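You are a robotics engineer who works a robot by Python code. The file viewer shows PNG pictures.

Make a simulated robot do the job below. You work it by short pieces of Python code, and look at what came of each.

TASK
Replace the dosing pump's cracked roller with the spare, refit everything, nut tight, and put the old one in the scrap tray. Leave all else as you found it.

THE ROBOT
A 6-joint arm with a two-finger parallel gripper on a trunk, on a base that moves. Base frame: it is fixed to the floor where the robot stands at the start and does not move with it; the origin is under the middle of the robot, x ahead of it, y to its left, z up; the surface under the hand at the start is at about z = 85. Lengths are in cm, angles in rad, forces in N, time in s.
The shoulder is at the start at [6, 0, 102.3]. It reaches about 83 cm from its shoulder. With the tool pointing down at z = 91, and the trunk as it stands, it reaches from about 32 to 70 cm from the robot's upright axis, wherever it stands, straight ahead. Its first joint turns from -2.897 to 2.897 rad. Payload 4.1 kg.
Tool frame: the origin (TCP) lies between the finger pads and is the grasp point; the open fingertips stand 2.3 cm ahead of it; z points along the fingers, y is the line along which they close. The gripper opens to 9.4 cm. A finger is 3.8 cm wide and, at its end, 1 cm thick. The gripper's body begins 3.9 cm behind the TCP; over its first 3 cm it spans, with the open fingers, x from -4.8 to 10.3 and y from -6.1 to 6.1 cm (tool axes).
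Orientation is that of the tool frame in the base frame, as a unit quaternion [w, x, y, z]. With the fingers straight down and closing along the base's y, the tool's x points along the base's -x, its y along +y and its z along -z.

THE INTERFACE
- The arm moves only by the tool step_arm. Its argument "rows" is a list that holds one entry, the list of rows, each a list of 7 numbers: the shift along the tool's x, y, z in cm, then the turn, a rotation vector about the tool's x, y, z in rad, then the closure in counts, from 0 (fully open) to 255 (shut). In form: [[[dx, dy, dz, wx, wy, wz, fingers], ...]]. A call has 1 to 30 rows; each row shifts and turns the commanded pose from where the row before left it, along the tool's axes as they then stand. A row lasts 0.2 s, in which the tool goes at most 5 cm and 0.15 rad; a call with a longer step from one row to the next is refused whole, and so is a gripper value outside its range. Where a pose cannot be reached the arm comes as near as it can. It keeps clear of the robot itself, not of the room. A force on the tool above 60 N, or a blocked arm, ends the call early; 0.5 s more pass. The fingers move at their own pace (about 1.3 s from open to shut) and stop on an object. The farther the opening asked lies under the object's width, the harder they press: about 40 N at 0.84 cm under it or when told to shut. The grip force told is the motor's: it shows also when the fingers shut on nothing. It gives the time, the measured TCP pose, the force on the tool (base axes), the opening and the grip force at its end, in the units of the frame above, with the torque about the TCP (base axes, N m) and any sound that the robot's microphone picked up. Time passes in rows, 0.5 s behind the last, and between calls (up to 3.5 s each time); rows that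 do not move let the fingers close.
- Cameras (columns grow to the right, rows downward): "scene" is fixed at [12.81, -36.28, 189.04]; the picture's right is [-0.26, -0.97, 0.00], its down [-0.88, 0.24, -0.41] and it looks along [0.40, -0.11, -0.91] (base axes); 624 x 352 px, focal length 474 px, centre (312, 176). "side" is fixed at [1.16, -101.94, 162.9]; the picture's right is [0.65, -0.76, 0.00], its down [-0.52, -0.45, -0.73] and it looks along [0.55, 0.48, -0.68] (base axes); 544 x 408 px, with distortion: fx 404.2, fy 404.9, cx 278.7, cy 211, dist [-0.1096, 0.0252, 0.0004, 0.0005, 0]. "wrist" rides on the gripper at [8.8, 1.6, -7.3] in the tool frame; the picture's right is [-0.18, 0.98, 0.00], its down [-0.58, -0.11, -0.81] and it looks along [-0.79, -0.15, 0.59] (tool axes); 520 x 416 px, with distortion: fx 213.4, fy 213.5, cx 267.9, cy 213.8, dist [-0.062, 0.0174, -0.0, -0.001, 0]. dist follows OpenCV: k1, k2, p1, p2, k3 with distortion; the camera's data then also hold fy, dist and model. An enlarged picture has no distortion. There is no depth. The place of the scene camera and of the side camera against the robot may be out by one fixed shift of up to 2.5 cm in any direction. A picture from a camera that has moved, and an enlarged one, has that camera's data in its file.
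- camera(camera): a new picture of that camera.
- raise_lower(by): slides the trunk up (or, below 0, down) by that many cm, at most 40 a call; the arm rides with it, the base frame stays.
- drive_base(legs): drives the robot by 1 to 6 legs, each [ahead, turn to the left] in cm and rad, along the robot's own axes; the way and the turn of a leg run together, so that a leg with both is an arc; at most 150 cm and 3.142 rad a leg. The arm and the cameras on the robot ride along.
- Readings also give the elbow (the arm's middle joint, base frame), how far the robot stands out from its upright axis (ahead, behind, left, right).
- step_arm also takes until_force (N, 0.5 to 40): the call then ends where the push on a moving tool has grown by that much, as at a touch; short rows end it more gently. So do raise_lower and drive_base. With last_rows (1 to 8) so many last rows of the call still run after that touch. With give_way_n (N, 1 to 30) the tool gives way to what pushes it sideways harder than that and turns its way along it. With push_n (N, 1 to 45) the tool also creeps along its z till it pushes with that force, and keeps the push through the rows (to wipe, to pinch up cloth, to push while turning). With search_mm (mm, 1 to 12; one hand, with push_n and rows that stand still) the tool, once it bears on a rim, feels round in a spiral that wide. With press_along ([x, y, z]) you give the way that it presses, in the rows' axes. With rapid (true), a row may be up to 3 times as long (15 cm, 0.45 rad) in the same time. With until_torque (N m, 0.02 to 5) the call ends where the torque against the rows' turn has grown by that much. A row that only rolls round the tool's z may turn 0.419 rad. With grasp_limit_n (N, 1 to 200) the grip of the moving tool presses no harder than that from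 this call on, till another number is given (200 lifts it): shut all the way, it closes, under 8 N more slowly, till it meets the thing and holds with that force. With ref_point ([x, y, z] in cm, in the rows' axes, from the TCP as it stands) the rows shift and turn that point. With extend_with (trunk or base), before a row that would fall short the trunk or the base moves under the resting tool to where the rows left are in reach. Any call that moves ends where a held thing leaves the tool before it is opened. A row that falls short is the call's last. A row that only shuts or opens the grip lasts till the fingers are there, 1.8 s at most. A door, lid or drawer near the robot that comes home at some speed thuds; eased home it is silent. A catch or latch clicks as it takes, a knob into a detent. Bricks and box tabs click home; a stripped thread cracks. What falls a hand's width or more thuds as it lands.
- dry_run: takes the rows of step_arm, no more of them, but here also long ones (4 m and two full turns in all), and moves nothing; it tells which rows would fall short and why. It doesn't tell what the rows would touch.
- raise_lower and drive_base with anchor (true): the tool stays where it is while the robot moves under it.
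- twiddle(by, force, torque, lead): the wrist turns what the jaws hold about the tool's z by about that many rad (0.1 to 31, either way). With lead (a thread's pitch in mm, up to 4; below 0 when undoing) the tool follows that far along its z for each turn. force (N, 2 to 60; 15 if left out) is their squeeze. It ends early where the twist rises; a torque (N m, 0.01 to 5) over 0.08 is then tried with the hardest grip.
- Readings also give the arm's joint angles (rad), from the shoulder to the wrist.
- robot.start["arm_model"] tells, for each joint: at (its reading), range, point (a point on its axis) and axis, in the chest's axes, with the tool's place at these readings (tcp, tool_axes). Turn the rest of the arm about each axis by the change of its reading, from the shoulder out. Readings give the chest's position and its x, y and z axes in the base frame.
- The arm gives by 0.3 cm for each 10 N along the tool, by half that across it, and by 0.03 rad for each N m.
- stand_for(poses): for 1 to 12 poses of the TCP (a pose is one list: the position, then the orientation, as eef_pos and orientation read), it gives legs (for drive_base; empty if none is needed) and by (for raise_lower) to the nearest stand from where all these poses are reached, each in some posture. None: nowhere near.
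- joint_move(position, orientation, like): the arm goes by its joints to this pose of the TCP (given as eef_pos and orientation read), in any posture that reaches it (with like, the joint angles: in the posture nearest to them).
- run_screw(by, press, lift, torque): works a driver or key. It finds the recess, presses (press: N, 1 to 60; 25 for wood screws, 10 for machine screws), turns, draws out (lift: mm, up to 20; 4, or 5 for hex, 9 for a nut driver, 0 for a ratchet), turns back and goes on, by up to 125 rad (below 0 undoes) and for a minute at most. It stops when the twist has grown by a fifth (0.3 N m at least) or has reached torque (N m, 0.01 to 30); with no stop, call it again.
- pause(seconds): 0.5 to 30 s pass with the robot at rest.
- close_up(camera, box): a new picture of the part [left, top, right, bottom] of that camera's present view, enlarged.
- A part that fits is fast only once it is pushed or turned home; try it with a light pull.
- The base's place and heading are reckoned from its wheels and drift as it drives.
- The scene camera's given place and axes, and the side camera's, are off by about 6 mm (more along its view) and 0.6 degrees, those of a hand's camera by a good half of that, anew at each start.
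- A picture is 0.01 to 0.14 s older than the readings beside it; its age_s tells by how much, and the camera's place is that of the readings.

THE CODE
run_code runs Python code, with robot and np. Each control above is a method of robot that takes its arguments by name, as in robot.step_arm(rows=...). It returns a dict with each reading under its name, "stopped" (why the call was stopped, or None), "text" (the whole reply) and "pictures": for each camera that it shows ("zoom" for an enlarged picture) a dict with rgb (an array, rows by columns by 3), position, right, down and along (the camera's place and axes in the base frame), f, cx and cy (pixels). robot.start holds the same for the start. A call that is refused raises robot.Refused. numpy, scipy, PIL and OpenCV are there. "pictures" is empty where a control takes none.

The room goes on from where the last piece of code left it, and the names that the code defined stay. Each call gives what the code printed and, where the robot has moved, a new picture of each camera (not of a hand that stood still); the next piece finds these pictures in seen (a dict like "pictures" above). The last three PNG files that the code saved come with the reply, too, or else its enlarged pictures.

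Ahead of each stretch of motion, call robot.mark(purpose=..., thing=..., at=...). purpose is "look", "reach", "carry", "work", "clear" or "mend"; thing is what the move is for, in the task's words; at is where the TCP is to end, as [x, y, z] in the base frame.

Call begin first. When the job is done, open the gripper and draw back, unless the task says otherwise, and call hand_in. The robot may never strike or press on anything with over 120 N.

Request:
begin()

```text
The code runs in /workdir/runs/start0.
time_s: 0.0
eef_pos: [21.04, -35.71, 113.79]
orientation: [0.0, 0.0, 1.0, 0.0]
wrist_force: [-0.6, 0.1, 1.0]
ft_torque: [0.01, 0.01, -0.01]
gripper_width: 9.41
grasp_force: 0.1
joint angles: [1.169, 0.04, 0.0, 1.691, 0.0, 1.41, -1.169]
elbow: [7.6, -4.43, 133.49]
trunk travel left (down, up): [-45.3, 13.7]
robot x, y, heading: [0.06, -0.11, 0.003]
stands out: [26.0, 25.5, 27.2, 41.7]
chest position: [0.06, -0.02, 102.36]
chest axes: [[1.0, 0.0, 0.0], [0.0, 1.0, 0.0], [0.0, 0.0, 1.0]]
at 0 s; pictures: scene, wrist, side
```

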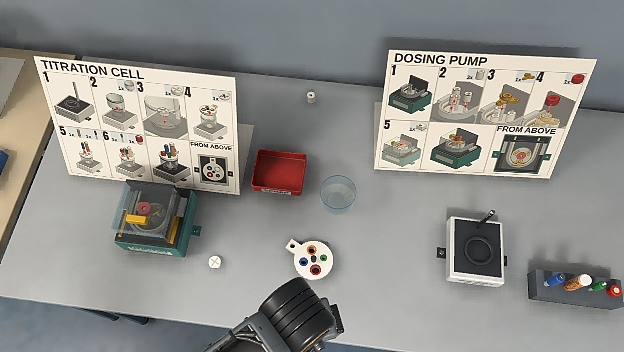

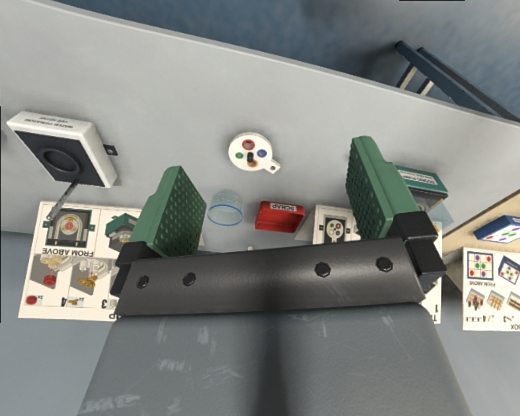

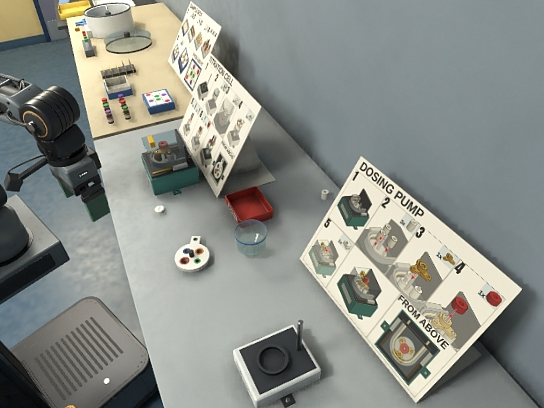

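```python
from PIL import Image
import json
def zoom(cam, box, name):
    r = robot.close_up(camera=cam, box=box)
    p = r['pictures']['zoom']
    Image.fromarray(p['rgb']).save(name+'.png')
    return p
z1=zoom('scene',[370,40,600,185],'a1')
z2=zoom('scene',[100,170,230,275],'a2')
z3=zoom('side',[125,120,215,220],'a3')
print(z1['rgb'].shape, {k:v for k,v in z1.items() if k!='rgb'})
print({k:v for k,v in robot.start.items() if k!='pictures'})
```

```text
(352, 624, 3) {'position': array([ 12.81, -36.28, 189.04]), 'right': array([-0.2594, -0.9658,  0.    ]), 'down': array([-0.8802,  0.2364, -0.4115]), 'along': array([ 0.3974, -0.1067, -0.9114]), 'f': 1152.0, 'cx': -108.0, 'cy': 330.2, 'age_s': 0.042}
{'stopped': None, 'text': 'time_s: 0.0\neef_pos: [21.04, -35.71, 113.79]\norientation: [0.0, 0.0, 1.0, 0.0]\nwrist_force: [-0.6, 0.1, 1.0]\nft_torque: [0.01, 0.01, -0.01]\ngripper_width: 9.41\ngrasp_force: 0.1\njoint angles: [1.169, 0.04, 0.0, 1.691, 0.0, 1.41, -1.169]\nelbow: [7.6, -4.43, 133.49]\ntrunk travel left (down, up): [-45.3, 13.7]\nrobot x, y, heading: [0.06, -0.11, 0.003]\nstands out: [26.0, 25.5, 27.2, 41.7]\nchest position: [0.06, -0.02, 102.36]\nchest axes: [[1.0, 0.0, 0.0], [0.0, 1.0, 0.0], [0.0, 0.0, 1.0]]', 'time_s': 0.0, 'eef_pos': [21.04, -35.71, 113.79], 'orientation': [0.0, 0.0, 1.0, 0.0], 'wrist_force': [-0.6, 0.1, 1.0], 'ft_torque': [0.01, 0.01, -0.01], 'gripper_width': 9.41, 'grasp_force': 0.1, 'joint angles': [1.169, 0.04, 0.0, 1.691, 0.0, 1.41, -1.169], 'elbow': [7.6, -4.43, 133.49], 'trunk travel left (down, up)': [-45.3, 13.7], 'robot x, y, heading': [0.06, -0.11, 0.003], 'stands out': [26.0, 25.5, 27.2, 41.7], 'chest position': [0.06, -0.02, 102.36], 'chest axes': [[1.0, 0.0, 0.0], [0.0, 1.0, 0.0], [0.0, 0.0, 1.0]], 'arm_model': {'at': [1.16885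, 0.04067, 0.0, 1.69105, 0.0, 1.4097, -1.16885], 'range': [[-2.86234, 2.86234], [-1.46608, 2.05949], [0.0, 0.0], [0.03491, 2.56563], [-2.86234, 2.86234], [-2.00713, 2.00713], [-3.00197, 3.00197]], 'point': [[6.0, 0.0, -16.08], [6.0, 0.0, 0.01], [6.15, -0.35, 9.36], [7.92, -4.5, 31.05], [12.31, -14.82, 32.9], [21.15, -35.63, 29.23], [21.15, -35.63, 22.23]], 'axis': [[0.0, 0.0, -1.0], [0.9203, 0.3912, 0.0], [0.0, 0.0, 0.0], [0.9203, 0.3912, 0.0], [0.3861, -0.9084, -0.1603], [0.9203, 0.3912, -0.0001], [-0.0001, -0.0001, -1.0]], 'slides': [False, False, False, False, False, False, False], 'tcp': [21.15, -35.63, 11.53], 'tool_axes': [[-1.0, 0.0, 0.0001], [0.0, 1.0, -0.0001], [-0.0001, -0.0001, -1.0]]}}
at 0 s; pictures: a1.png, a2.png, a3.png
```

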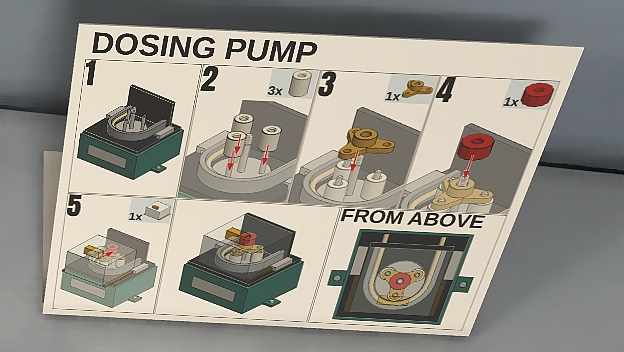

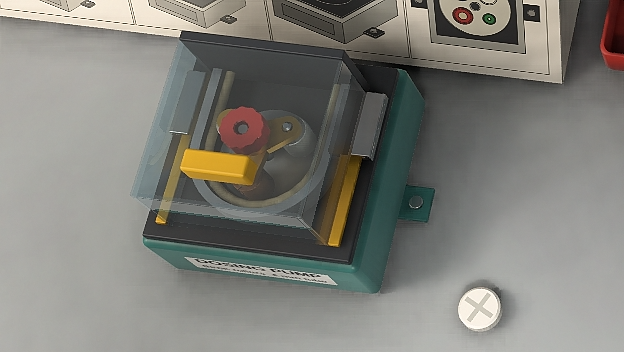

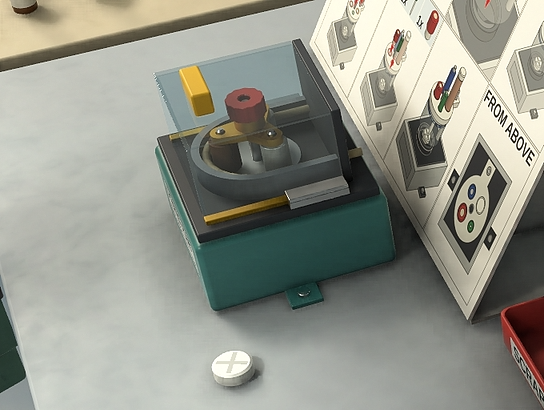

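```python
z=zoom('scene',[380,115,490,177],'a1')
z=zoom('scene',[385,60,495,122],'a2')
z=zoom('scene',[480,65,590,127],'a3')
```

```text
at 0 s; pictures: a1.png, a2.png, a3.png
```

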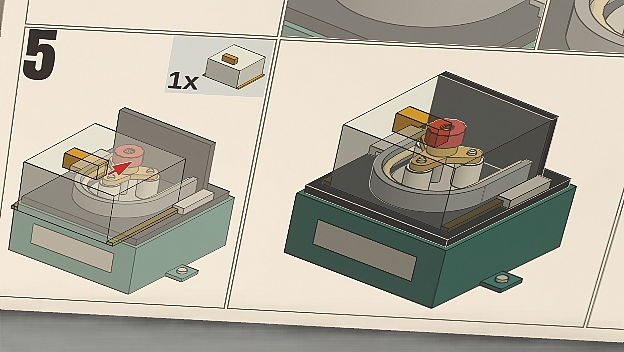

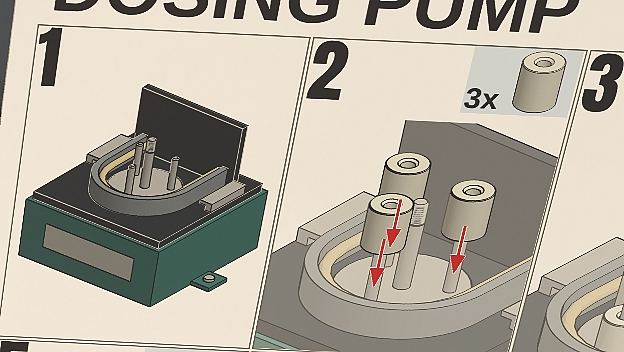

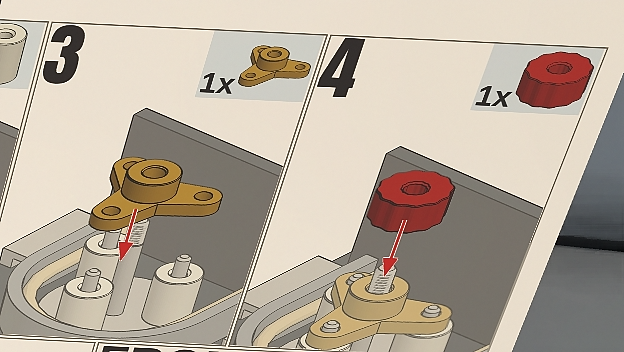

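```python
z=zoom('scene',[480,120,580,176],'a1')
z=zoom('scene',[285,82,340,113],'a2')
z=zoom('side',[305,180,345,210],'a3')
```

```text
at 0 s; pictures: a1.png, a2.png, a3.png
```

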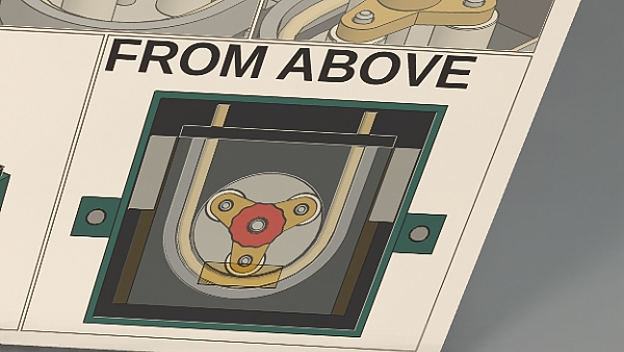

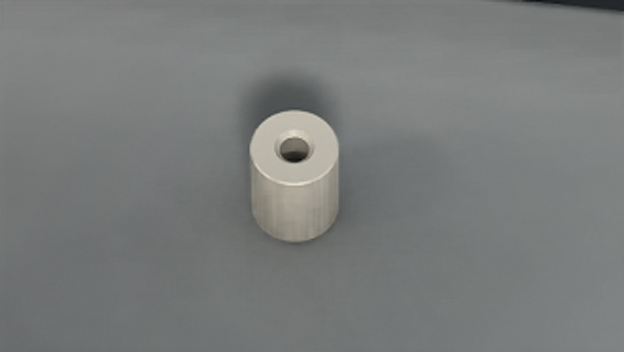

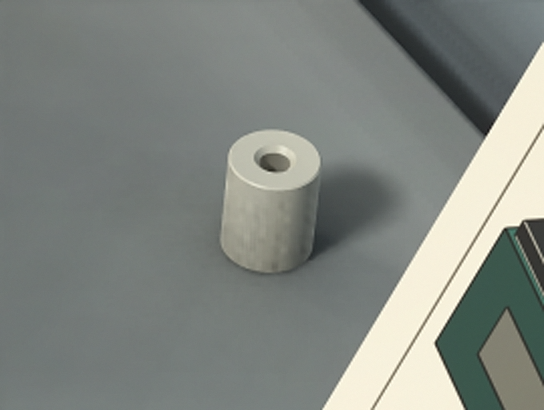

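```python
z=zoom('side',[300,230,390,330],'a1')
z=zoom('side',[360,195,470,305],'a2')
z=zoom('side',[135,125,200,180],'a3')
```

```text
at 0 s; pictures: a1.png, a2.png, a3.png
```

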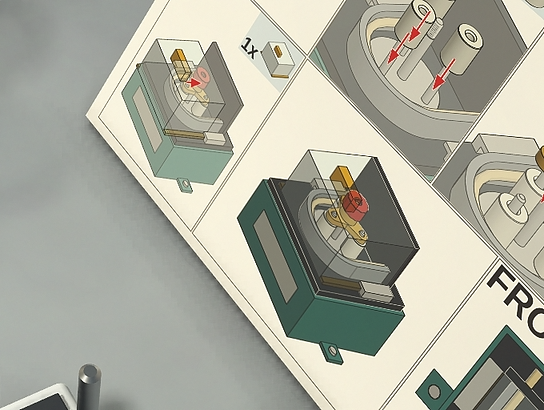

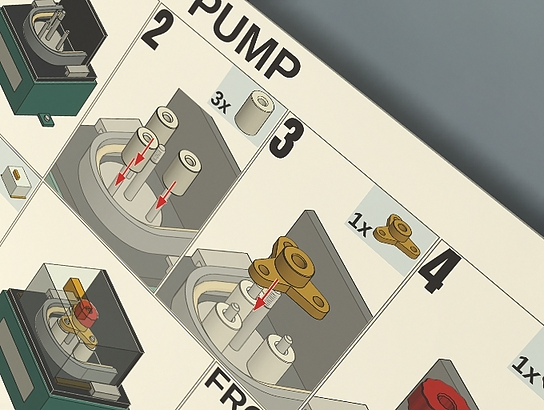

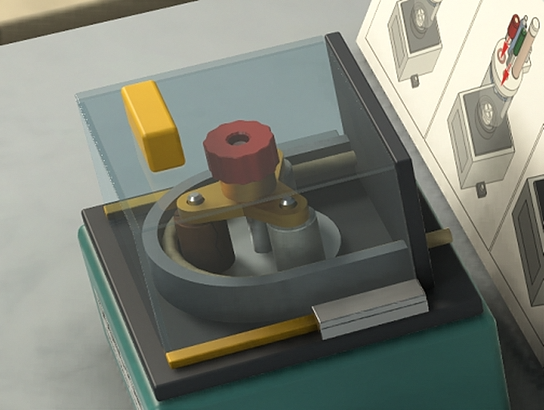

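```python
import cv2
from scipy.spatial.transform import Rotation as Rot
def ray(p,u,v):
    if 'dist' in p and p.get('dist') is not None:
        K=np.array([[p['f'],0,p['cx']],[0,p.get('fy',p['f']),p['cy']],[0,0,1]])
        x,y=cv2.undistortPoints(np.array([[[u,v]]],float),K,np.array(p['dist'],float))[0,0]
    else:
        x=(u-p['cx'])/p['f']; y=(v-p['cy'])/p['f']
    d=np.array(p['along'])+x*np.array(p['right'])+y*np.array(p['down'])
    return np.array(p['position'],float), d/np.linalg.norm(d)
def atz(p,u,v,z):
    o,d=ray(p,u,v); return o+d*(z-o[2])/d[2]
def tri(*obs):
    A=np.zeros((3,3));b=np.zeros(3);R=[]
    for p,u,v in obs:
        o,d=ray(p,u,v);M=np.eye(3)-np.outer(d,d);A+=M;b+=M@o;R.append((o,M))
    X=np.linalg.solve(A,b)
    return X.round(2),[round(float(np.linalg.norm(M@(X-o))),2) for o,M in R]
def proj(p,X):
    X=np.atleast_2d(np.array(X,float))-np.array(p['position'])
    x=X@np.array(p['right']);y=X@np.array(p['down']);z=X@np.array(p['along'])
    x=x/z;y=y/z
    if 'dist' in p and p.get('dist') is not None:
        k1,k2,p1,p2,k3=p['dist'];r2=x*x+y*y;s=1+k1*r2+k2*r2**2+k3*r2**3
        x,y=x*s+2*p1*x*y+p2*(r2+2*x*x), y*s+p1*(r2+2*y*y)+2*p2*x*y
    return np.stack([p['cx']+p['f']*x,p['cy']+p.get('fy',p['f'])*y],1)
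def save(p,name,s=2,grid=True,pts=None):
    im=cv2.resize(p['rgb'],None,fx=s,fy=s,interpolation=cv2.INTER_CUBIC).copy()
    if grid:
        h,w=p['rgb'].shape[:2]
        for x in range(0,w,50):
            X=int((x+.5)*s);cv2.line(im,(X,0),(X,8),(255,0,255),1);cv2.putText(im,str(x),(X+2,20),0,0.4,(255,0,255),1)
        for y in range(0,h,50):
            Y=int((y+.5)*s);cv2.line(im,(0,Y),(8,Y),(255,0,255),1);cv2.putText(im,str(y),(10,Y+4),0,0.4,(255,0,255),1)
    if pts is not None:
        for u,v in proj(p,pts):
            cv2.circle(im,(int(round((u+.5)*s-.5)),int(round((v+.5)*s-.5))),1,(0,255,0),-1)
    Image.fromarray(im).save(name+'.png')
S1=zoom('scene',[105,175,215,260],'t'); save(S1,'a1')
D1=zoom('side',[130,125,210,200],'t'); save(D1,'a2')
import os; os.remove('t.png')
print({k:v for k,v in robot.start['pictures']['wrist'].items() if k!='rgb'})
```

```text
{'position': array([ 12.45, -34.12, 121.07]), 'right': array([1.845e-01, 9.828e-01, 4.000e-04]), 'down': array([ 0.5814, -0.1095,  0.8062]), 'along': array([ 0.7924, -0.1486, -0.5916]), 'f': 213.4, 'cx': 267.9, 'cy': 213.8, 'fy': 213.5, 'dist': array([-0.062 ,  0.0174, -0.    , -0.001 ,  0.    ]), 'model': 'radial', 'age_s': 0.032}
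at 0 s; pictures: a1.png, a2.png
```

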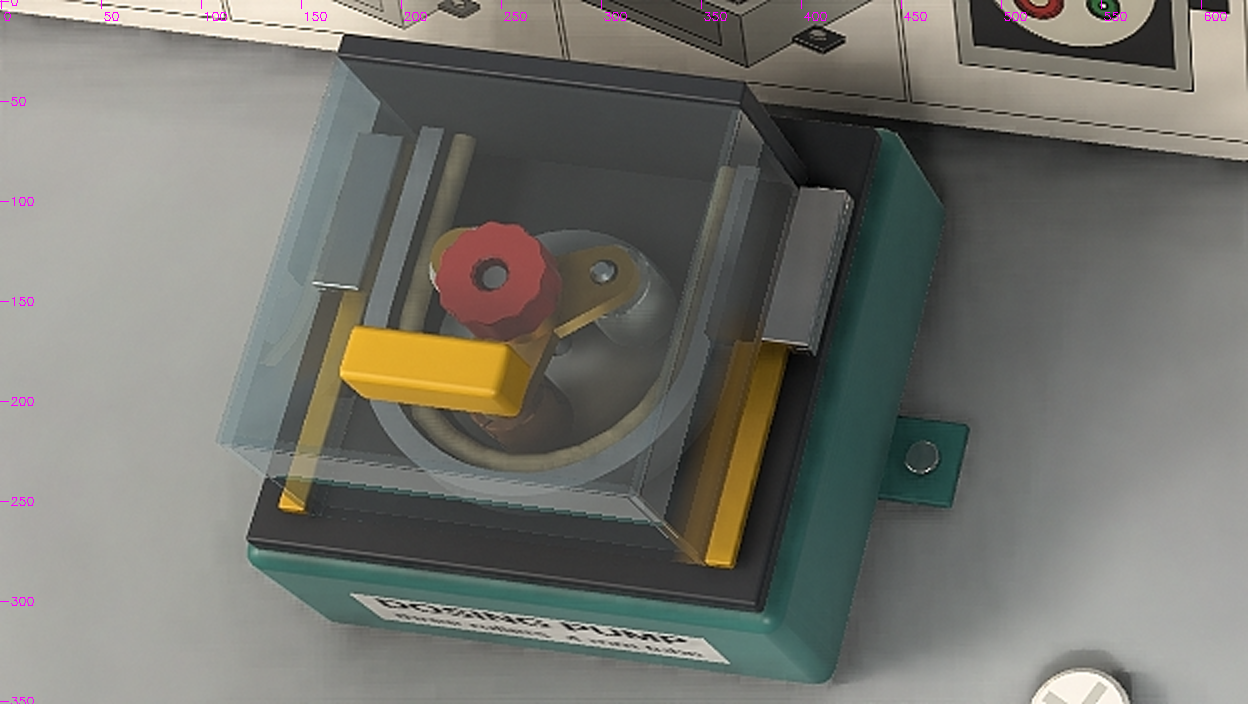

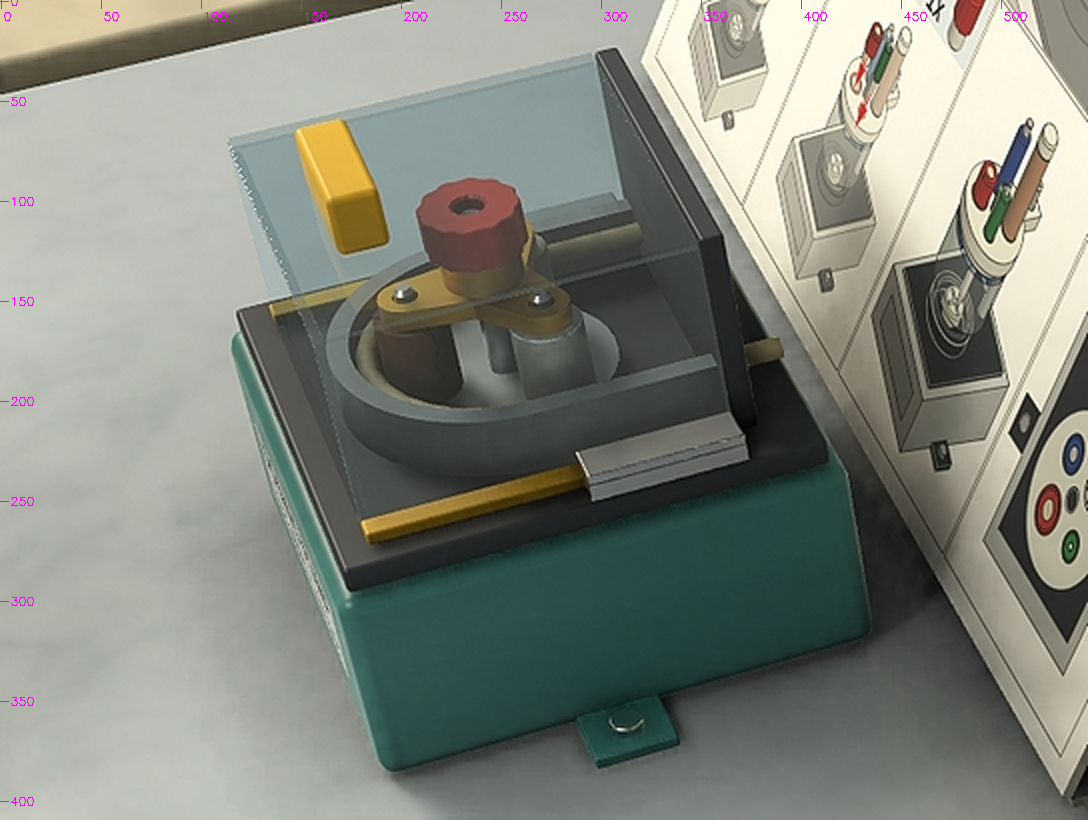

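```python
def T(a,b,S=None,D=None):
    return tri((S or S1,a[0]/2-.25,a[1]/2-.25),(D or D1,b[0]/2-.25,b[1]/2-.25))
F={'nut top':((490,273),(468,204)),
'pin R':((603,270),(541,297)),
'tab screw':((922,456),(626,720)),
'plate FR top':((757,602),(346,571)),
'plate FL top':((248,537),(237,309)),
'plate BR top':((877,128),(828,444)),
'back wall top R back':((746,83),(722,236)),
'back wall top L back':((342,35),(615,48)),
'rail FR outer top':((733,561),(367,533)),
'rail FL outer top':((279,505),(270,308)),
'guide R front inner top':((762,339),(576,452)),
'guide R back inner top':((801,187),(728,413)),
'cover top FL':((217,440),(229,139)),
'cover top FR':((632,496),(335,345)),
'handle top FL':((341,372),(296,128)),
'handle top BL':((356,326),(343,119)),
'handle top FR':((497,392),(329,201)),
'handle top BR':((510,345),(378,191)),
'base FR bottom':((828,682),(388,770)),
'tab front outer':((950,503),(597,763)),
}
for k,(a,b) in F.items(): print(k,*T(a,b))
P=robot.start['pictures']
for n,a,b in [('spare',(310.9,95.1),(324.8,191.5)),('puck',(215,262),(159.5,207.5)),('tray',(279,170),(249,203)),('beaker',(338,190),(250,231))]:
    print(n,tri((P['scene'],*a),(P['side'],*b)))
for u,v in [(0,296),(150,316),(230,327),(400,349),(55,128),(70,175),(240,194),(375,170),(550,179),(250,70),(370,86)]:
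    print((u,v),atz(P['scene'],u,v,85).round(1))
```

```text
nut top [ 54.01 -11.8   98.02] [0.47, 0.47]
pin R [ 54.3  -13.98  95.86] [0.51, 0.51]
tab screw [ 50.93 -19.33  86.04] [0.63, 0.63]
plate FR top [ 45.85 -15.73  92.39] [0.59, 0.59]
plate FL top [50.93 -3.53 92.48] [0.52, 0.52]
plate BR top [ 58.09 -20.64  92.08] [0.56, 0.56]
back wall top R back [ 57.2  -18.69  98.44] [0.51, 0.51]
back wall top L back [61.21 -9.08 98.44] [0.45, 0.45]
rail FR outer top [ 46.89 -15.41  92.89] [0.59, 0.59]
rail FL outer top [51.48 -4.43 92.65] [0.55, 0.55]
guide R front inner top [ 52.52 -17.03  93.16] [0.55, 0.55]
guide R back inner top [ 56.47 -18.61  93.06] [0.57, 0.57]
cover top FL [51.18 -5.13 98.61] [0.45, 0.45]
cover top FR [ 47.61 -14.42  97.9 ] [0.31, 0.31]
handle top FL [ 51.31  -8.74 100.43] [0.48, 0.48]
handle top BL [ 52.44  -9.18 100.33] [0.46, 0.46]
handle top FR [ 49.85 -12.23 100.38] [0.5, 0.5]
handle top BR [ 51.03 -12.65 100.26] [0.47, 0.47]
base FR bottom [ 45.45 -15.85  85.8 ] [0.61, 0.61]
tab front outer [ 49.52 -19.78  85.67] [0.66, 0.66]
spare (array([ 78.35, -53.5 ,  87.26]), [0.69, 0.69])
puck (array([ 42.42, -22.33,  86.92]), [0.51, 0.51])
tray (array([ 59.78, -40.83,  87.83]), [0.64, 0.64])
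beaker (array([ 49.24, -51.93,  92.53]), [0.88, 0.88])
(0, 296) [48.2 24.  85. ]
(150, 316) [35.6 -6.8 85. ]
(230, 327) [ 29.  -22.8  85. ]
(400, 349) [ 15.6 -55.8  85. ]
(55, 128) [87.8 10.7 85. ]
(70, 175) [73.5  7.8 85. ]
(240, 194) [ 58.1 -30.8  85. ]
(375, 170) [ 55.8 -63.6  85. ]
(550, 179) [  42.6 -103.4   85. ]
(250, 70) [ 92.5 -40.5  85. ]
(370, 86) [ 79.3 -69.9  85. ]
at 0 s; pictures: none, as the robot has not moved
```

```python
D2=zoom('side',[0,150,260,408],'a1'); save(D2,'a1')
W0=robot.camera(camera='wrist')['pictures']['wrist']; save(W0,'a2')
S0=robot.camera(camera='scene')['pictures']['scene']; save(S0,'a3')
def quat(R):
    q=Rot.from_matrix(R).as_quat(); return [float(q[3]),float(q[0]),float(q[1]),float(q[2])]
def mat(q): return Rot.from_quat([q[1],q[2],q[3],q[0]]).as_matrix()
R0=np.diag([-1.,1,-1])
def Rdown(yaw,tilt=0):
    # yaw deg about base z; tilt>0: fingers lean away (toward tool -x)
    return Rot.from_euler('z',yaw,degrees=True).as_matrix()@Rot.from_euler('y',-tilt,degrees=True).as_matrix()@R0
for t in (0,10,20,30,45):
    print(t,Rdown(-22.3,t)[:,2].round(2),robot.stand_for(poses=[[78.35,-53.5,88.5]+quat(Rdown(-22.3,t))])['text'])
print(robot.stand_for(poses=[[78.35,-53.5,88.5]+quat(Rdown(-22.3)),[54,-11.8,97]+quat(Rdown(-22.3))])['text'])
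```

```text
0 [ 0.  0. -1.] legs: [[0.0, -1.107], [50.31, 0.0], [0.0, 1.107]]
by: -10.0
10 [ 0.16 -0.07 -0.98] legs: [[0.0, -0.644], [37.5, 0.0], [0.0, 0.644]]
by: -10.0
20 [ 0.32 -0.13 -0.94] legs: [[0.0, -0.927], [37.5, 0.0], [0.0, 0.927]]
by: -10.0
30 [ 0.46 -0.19 -0.87] legs: [[0.0, -0.785], [31.82, 0.0], [0.0, 0.785]]
by: 10.0
45 [ 0.65 -0.27 -0.71] legs: [[0.0, -0.588], [27.04, 0.0], [0.0, 0.588]]
by: -10.0
legs: [[0.0, -0.644], [37.5, 0.0], [0.0, 0.644]]
by: -10.0
at 0 s; pictures: scene, wrist, side, a1.png, a2.png, a3.png
```

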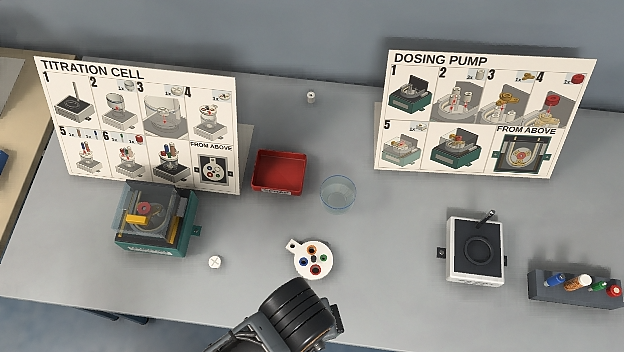

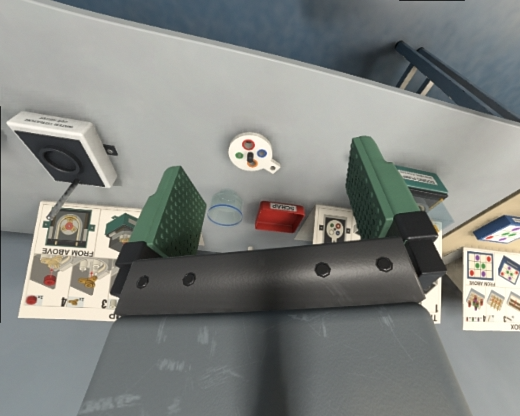

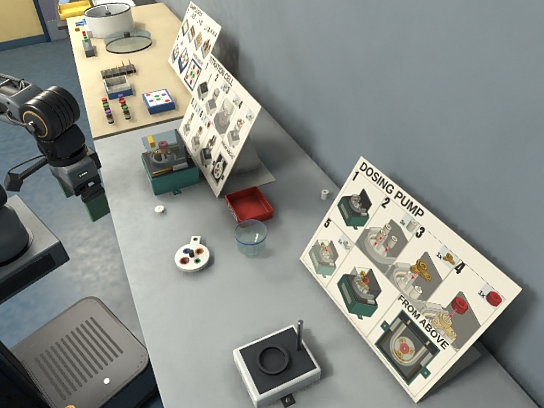

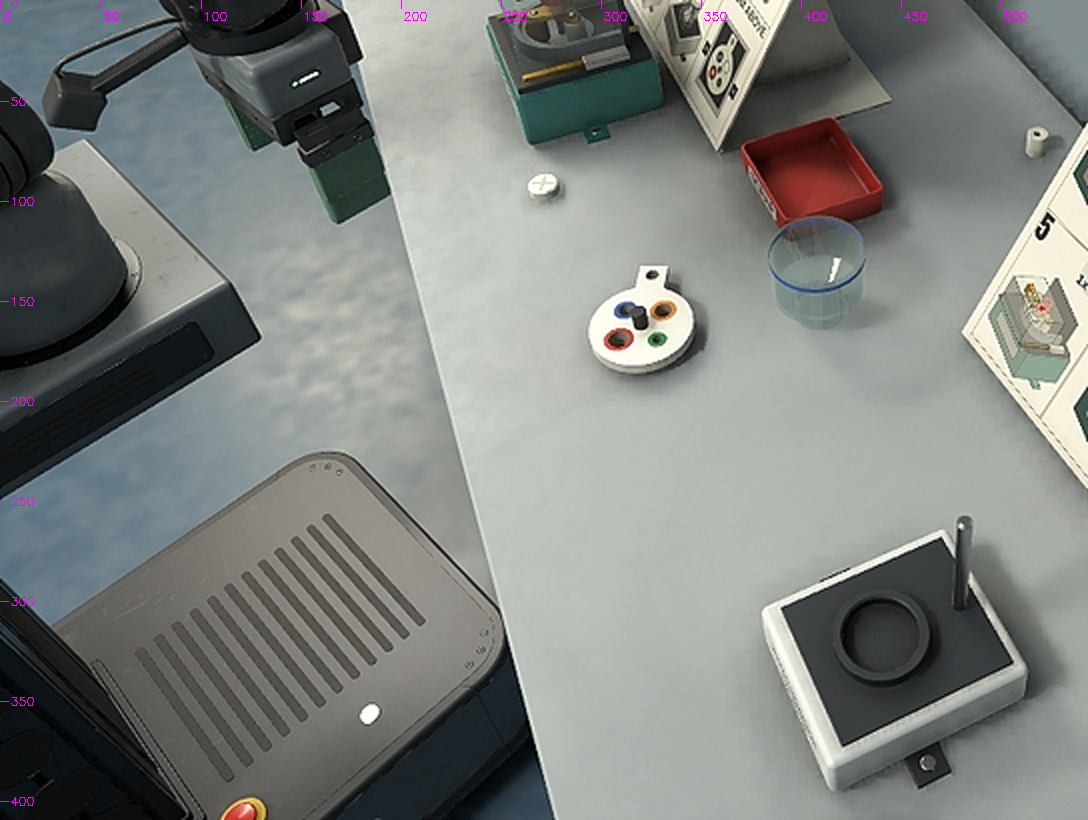

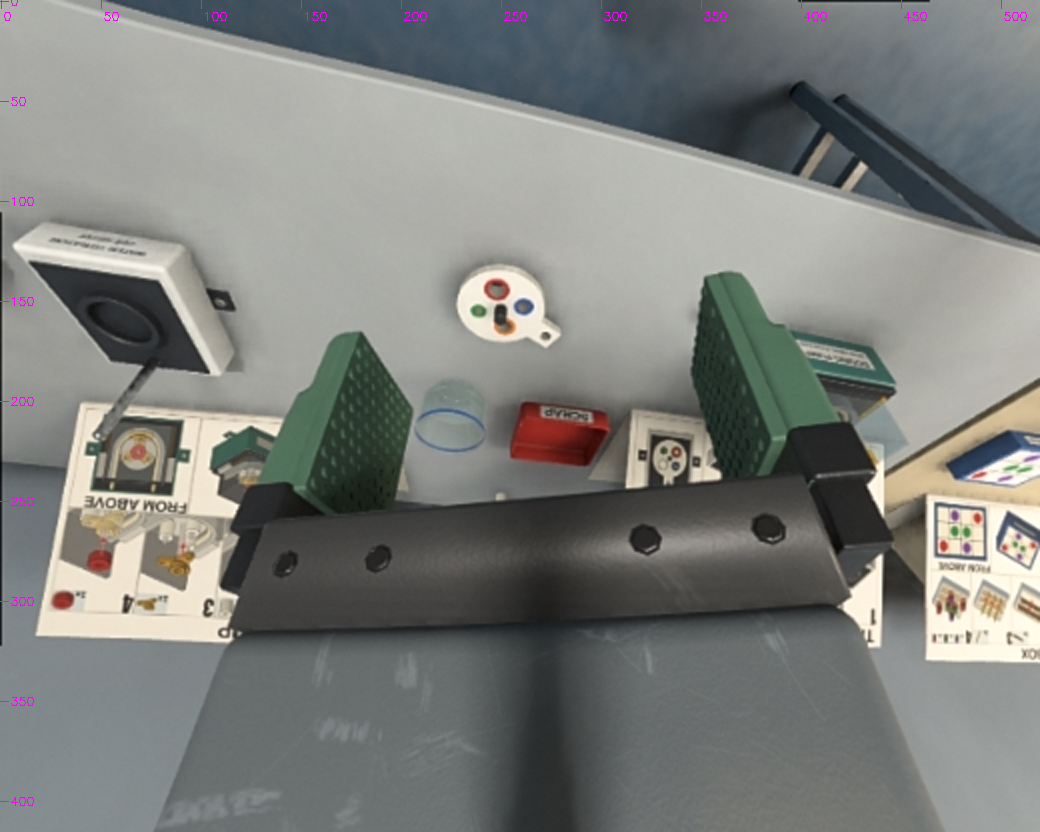

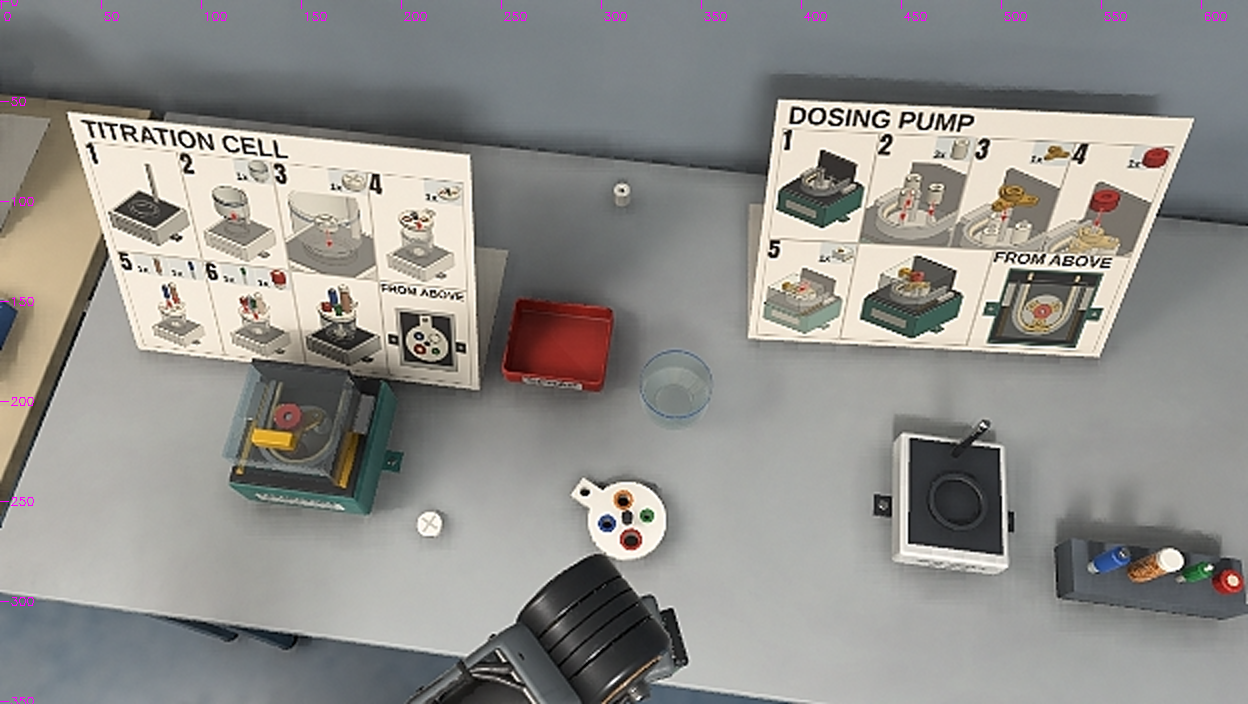

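```python
A=np.radians(-22.3); U=np.array([np.cos(A),np.sin(A),0]); V=np.array([-np.sin(A),np.cos(A),0]); Z=np.array([0,0,1.])
def uv(X): X=np.array(X); return np.array([X@U,X@V,X[2]]).round(2)
def xyz(u,v,z): return u*U+v*V+z*Z
for z in (78,82,86,90):
    print('shelf',z,atz(D2,42.5,70,z).round(1),atz(D2,115,141,z).round(1),atz(D2,130.5,169,z-6).round(1))
for z in (25,30,35,40):
    print('base',z,atz(D2,168,220,z).round(1),atz(D2,258,318,z).round(1),'mast',atz(D2,45,330,z).round(1))
for a in [(398,44),(421,50)]: print('leg',uv(atz(W0,*a,0)))
for a in [(116,318),(145,321)]: print('leg',uv(atz(S0,*a,0)))
for a in [(50,9),(150,35),(300,68),(400,94),(500,121)]: print('edge',uv(atz(W0,*a,85)))
for a in [(50,4),(150,30.5),(300,63.5),(400,89),(500,116)]: print('edge low',[uv(atz(W0,*a,z))[0] for z in (83,82,81)])
for n,a,b in [('card1 TR',(235,77),(261,106)),('card1 TL',(33.5,56),(211,55)),('card1 BR',(239.5,194),(217,197)),('card2 TL',(389,50),(361,156)),('card2 BL',(374,169),(299,260)),('card2 TR',(596,59),(521,291))]:
    X,r=tri((P['scene'],*a),(P['side'],*b));print(n,X,uv(X),r)
print('lid knob',tri((S0,313.5,258.5),(D2,319,155)),tri((S0,313.5,258.5),(W0,250.5,159.5)),tri((W0,250.5,159.5),(D2,319,155)))
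print('lid hole',tri((S0,292,246),(D2,326,137)),tri((S0,292,246),(W0,272.5,167.5)),tri((W0,272.5,167.5),(D2,326,137)))
print('screw',tri((S0,440.8,252.2),(D2,463.5,381.5)),tri((S0,440.8,252.2),(W0,110,150.5)),tri((W0,110,150.5),(D2,463.5,381.5)))
```

```text
shelf 78 [17.9 30.  78. ] [18.  -2.1 78. ] [17.6 -4.6 72. ]
shelf 82 [17.1 23.8 82. ] [17.2 -6.8 82. ] [16.9 -8.8 76. ]
shelf 86 [16.3 17.6 86. ] [ 16.4 -11.5  86. ] [ 16.1 -13.1  80. ]
shelf 90 [15.5 11.4 90. ] [ 15.7 -16.2  90. ] [ 15.4 -17.4  84. ]
base 25 [23.7 20.6 25. ] [ 22.9 -21.7  25. ] mast [-12.   14.1  25. ]
base 30 [22.9 16.2 30. ] [ 22.2 -24.6  30. ] mast [-11.6   9.9  30. ]
base 35 [22.1 11.8 35. ] [ 21.4 -27.6  35. ] mast [-11.1   5.7  35. ]
base 40 [21.3  7.3 40. ] [ 20.6 -30.5  40. ] mast [-10.6   1.4  40. ]
leg [41.23 39.39  0.  ]
leg [40.79 51.9   0.  ]
leg [41.22 49.38  0.  ]
leg [41.55 38.   -0.  ]
edge [ 35.27 -52.7   85.  ]
edge [ 35.5  -40.93  85.  ]
edge [ 35.4  -19.63  85.  ]
edge [35.38 -2.22 85.  ]
edge [35.3  19.58 85.  ]
edge low [np.float64(35.34), np.float64(35.62), np.float64(35.91)]
edge low [np.float64(35.57), np.float64(35.86), np.float64(36.15)]
edge low [np.float64(35.4), np.float64(35.69), np.float64(35.98)]
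edge low [np.float64(35.25), np.float64(35.53), np.float64(35.82)]
edge low [np.float64(35.1), np.float64(35.38), np.float64(35.66)]
card1 TR [ 70.67 -36.05 111.62] [ 79.06  -6.54 111.62] [0.49, 0.49]
card1 TL [ 87.56   2.78 110.33] [ 79.96  35.8  110.33] [0.42, 0.42]
card1 BR [ 56.92 -30.57  86.11] [64.26 -6.69 86.11] [0.68, 0.68]
card2 TL [ 69.4  -67.63 111.1 ] [ 89.87 -36.24 111.1 ] [0.56, 0.56]
card2 BL [ 55.01 -63.01  85.17] [ 74.81 -37.42  85.17] [0.96, 0.96]
card2 TR [  56.61 -107.77  110.14] [ 93.27 -78.23 110.14] [0.91, 0.91]
lid knob (array([ 36.99, -43.11,  88.78]), [0.66, 0.66]) (array([ 37.86, -42.8 ,  88.62]), [0.53, 0.53]) (array([ 37.18, -42.39,  88.55]), [0.74, 0.74])
lid hole (array([ 41.36, -39.37,  86.97]), [0.68, 0.68]) (array([ 42.11, -39.13,  87.02]), [0.42, 0.42]) (array([ 41.34, -38.85,  87.  ]), [0.68, 0.68])
screw (array([ 34.49, -78.27,  63.14]), [2.24, 2.24]) (array([ 32.69, -71.45,  84.97]), [0.14, 0.14]) (array([ 32.82, -79.87,  76.05]), [4.52, 4.52])
at 0 s; pictures: none, as the robot has not moved
```

```python
def zoom(cam, box, name=None, s=2, pts=None):
    p = robot.close_up(camera=cam, box=[float(b) for b in box])['pictures']['zoom']
    if name: save(p,name,s,pts=pts)
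    return p
S3=zoom('scene',[120,195,180,237],'a1')
D3=zoom('side',[148,138,188,168],'a2')
W3=zoom('wrist',[110,120,270,260],'a3')
print(S3['f'],D3['f'],W3['f'])
```

```text
3977.0 5301.3 614.5
at 0 s; pictures: a1.png, a2.png, a3.png
```

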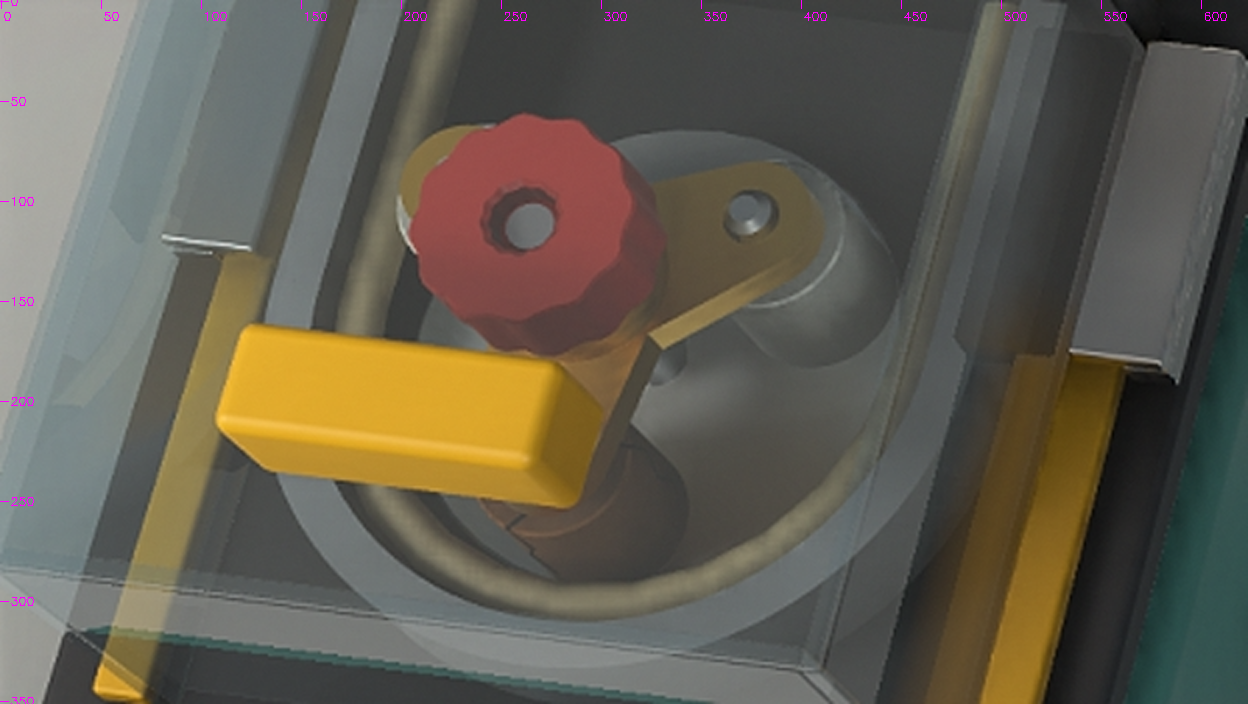

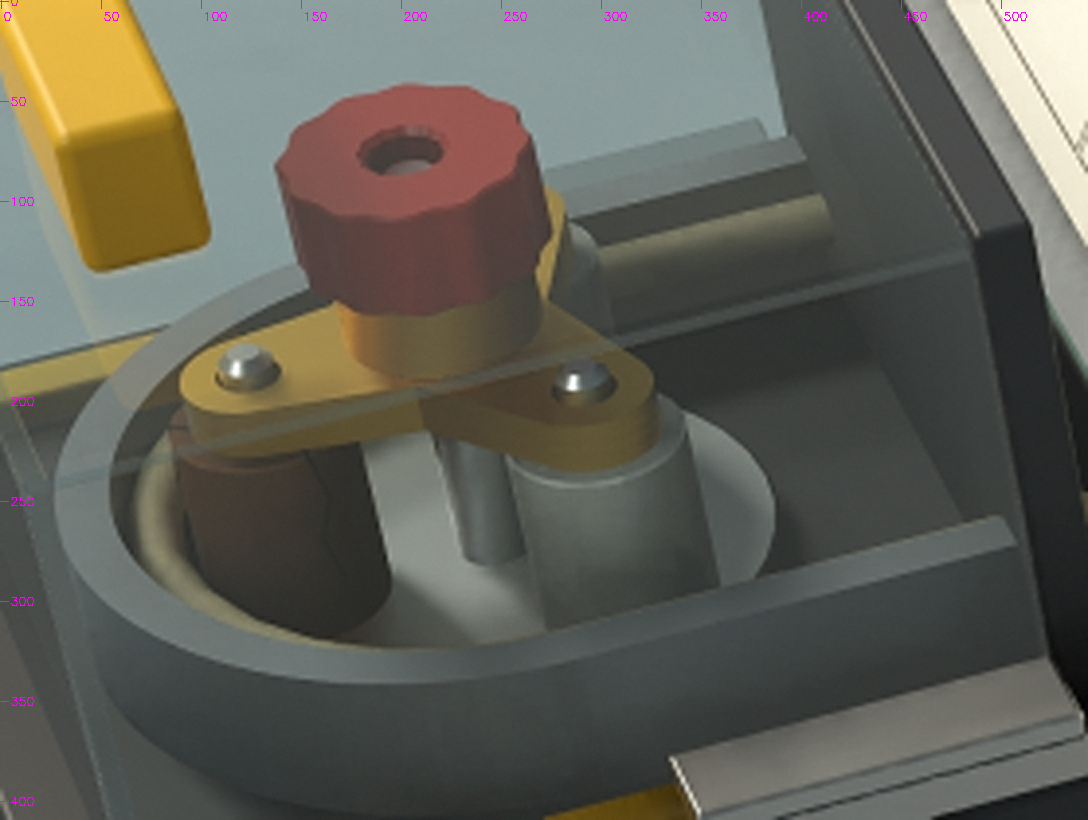

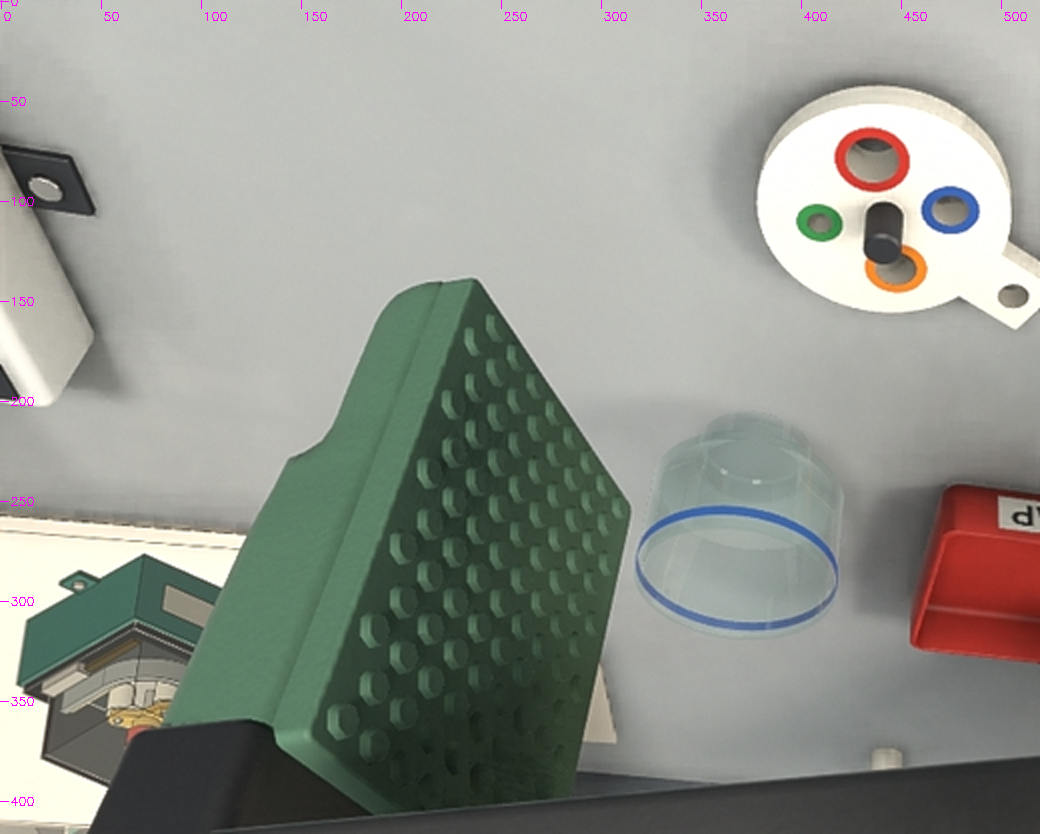

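```python
def h(a): return (a[0]/2-.25,a[1]/2-.25)
N,_=tri((S3,*h((521,216))),(D3,*h((402,150))))
print(N,uv(N))
def shifted(p,a,X):
    o,d=ray(p,*h(a)); M=np.eye(3)-np.outer(d,d); return M@(X-o)
dS=shifted(S3,(521,216),N); dD=shifted(D3,(402,150),N)
def sh(p,d): q=dict(p); q['position']=np.array(p['position'])+d; return q
S3s,D3s,S1s,D1s=sh(S3,dS),sh(D3,dD),sh(S1,dS),sh(D1,dD)
def rel(X): return (uv(X)-uv(N)).round(2)
def circ(c,r,n=36): 
    t=np.linspace(0,2*np.pi,n,endpoint=False); return np.array(c)+r*(np.outer(np.cos(t),U)+np.outer(np.sin(t),V))
for n,a,b in [('pinR top',(744,208),(581,368)),('shaft top',(530,226),(406,178)),('spider notch top',(648,334),(417,388)),('notch bot',(662,349),(426,430)),('wall end R outer',(1064,3),(1016,545)),('guide',(1071,349),(672,757))]:
    X,r=tri((S3s,*h(a)),(D3s,*h(b)));print(n,rel(X),r)
for k,(a,b) in F.items():
    X,r=T(a,b,S1s,D1s);print(k,rel(X),r)
def model(N,pr=2.05):
    L=[circ(N,1.3),circ(N-1.2*Z,1.3),circ(N-2.2*Z,.95)]
    for a in (180,-60,60):
        c=N+pr*(np.cos(np.radians(a))*U+np.sin(np.radians(a))*V)
        L+=[circ(c-2.0*Z,.15,6),circ(c-2.8*Z,.9),circ(c-5.1*Z,.9)]
    L+=[circ(N-4.0*Z,3.7,90),circ(N-4.0*Z,4.2,90)]
    return np.vstack(L)
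save(S3s,'a1',pts=model(N));save(D3s,'a2',pts=model(N))
S4=zoom('scene',[285,82,340,113]);D4=zoom('side',[305,180,345,210])
X,r=tri((S4,294.5,147),(D4,274,158.5));print('spare top',X,uv(X),r, 'dia',89/S4['f']*((X-S4['position'])@S4['along']),'height',57/S4['f']*((X-S4['position'])@S4['along'])/np.sqrt(1-ray(S4,294,147)[1][2]**2))
for a in [(250,72),(310,78),(370,85)]: print('back edge',uv(atz(S0,*a,85)))
for a in [(256,150),(306,153),(301,191),(251,187)]: print('tray',uv(atz(S0,*a,88.3)))
```

```text
[ 54.01 -11.81  98.01] [54.45  9.57 98.01]
pinR top [ 1.11 -1.86 -2.07] [0.01, 0.01]
shaft top [-0.01  0.   -0.35] [0.01, 0.01]
spider notch top [-0.57 -0.99 -2.36] [0.0, 0.0]
notch bot [-0.57 -1.   -2.91] [0.01, 0.01]
wall end R outer [ 4.97 -4.45 -4.02] [0.04, 0.04]
guide [ 0.64 -5.39 -4.87] [0.05, 0.05]
nut top [0.   0.01 0.01] [0.01, 0.01]
pin R [ 1.1  -1.89 -2.16] [0.02, 0.02]
tab screw [  0.    -8.12 -11.96] [0.14, 0.14]
plate FR top [-6.06 -6.73 -5.6 ] [0.1, 0.1]
plate FL top [-6.    6.48 -5.5 ] [0.03, 0.03]
plate BR top [ 7.14 -6.62 -5.94] [0.07, 0.07]
back wall top R back [ 5.57 -5.15  0.41] [0.02, 0.02]
back wall top L back [5.64 5.27 0.41] [0.04, 0.04]
rail FR outer top [-5.22 -6.03 -5.1 ] [0.11, 0.11]
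rail FL outer top [-5.14  5.87 -5.34] [0.06, 0.06]
guide R front inner top [ 0.61 -5.39 -4.85] [0.06, 0.06]
guide R back inner top [ 4.86 -5.35 -4.96] [0.09, 0.09]
cover top FL [-5.15  5.1   0.62] [0.04, 0.04]
cover top FR [-4.93 -4.86 -0.08] [0.18, 0.18]
handle top FL [-3.66  1.81  2.43] [0.01, 0.01]
handle top BL [-2.45  1.84  2.33] [0.03, 0.03]
handle top FR [-3.69 -1.97  2.38] [0.01, 0.01]
handle top BR [-2.44 -1.91  2.26] [0.02, 0.02]
base FR bottom [ -6.39  -6.98 -12.19] [0.12, 0.12]
tab front outer [ -1.13  -9.07 -12.33] [0.17, 0.17]
spare top [ 78.46 -53.55  87.17] [ 92.91 -19.77  87.17] [0.67, 0.67] dia 1.9965626496155127 height 2.287193228068128
back edge [100.34  -2.49  85.  ]
back edge [100.44 -18.63  85.  ]
back edge [100.23 -34.59  85.  ]
tray [75.8  -8.82 88.3 ]
tray [ 76.52 -20.77  88.3 ]
tray [ 66.67 -20.92  88.3 ]
tray [66.2  -9.35 88.3 ]
at 0 s; pictures: a1.png, a2.png
```

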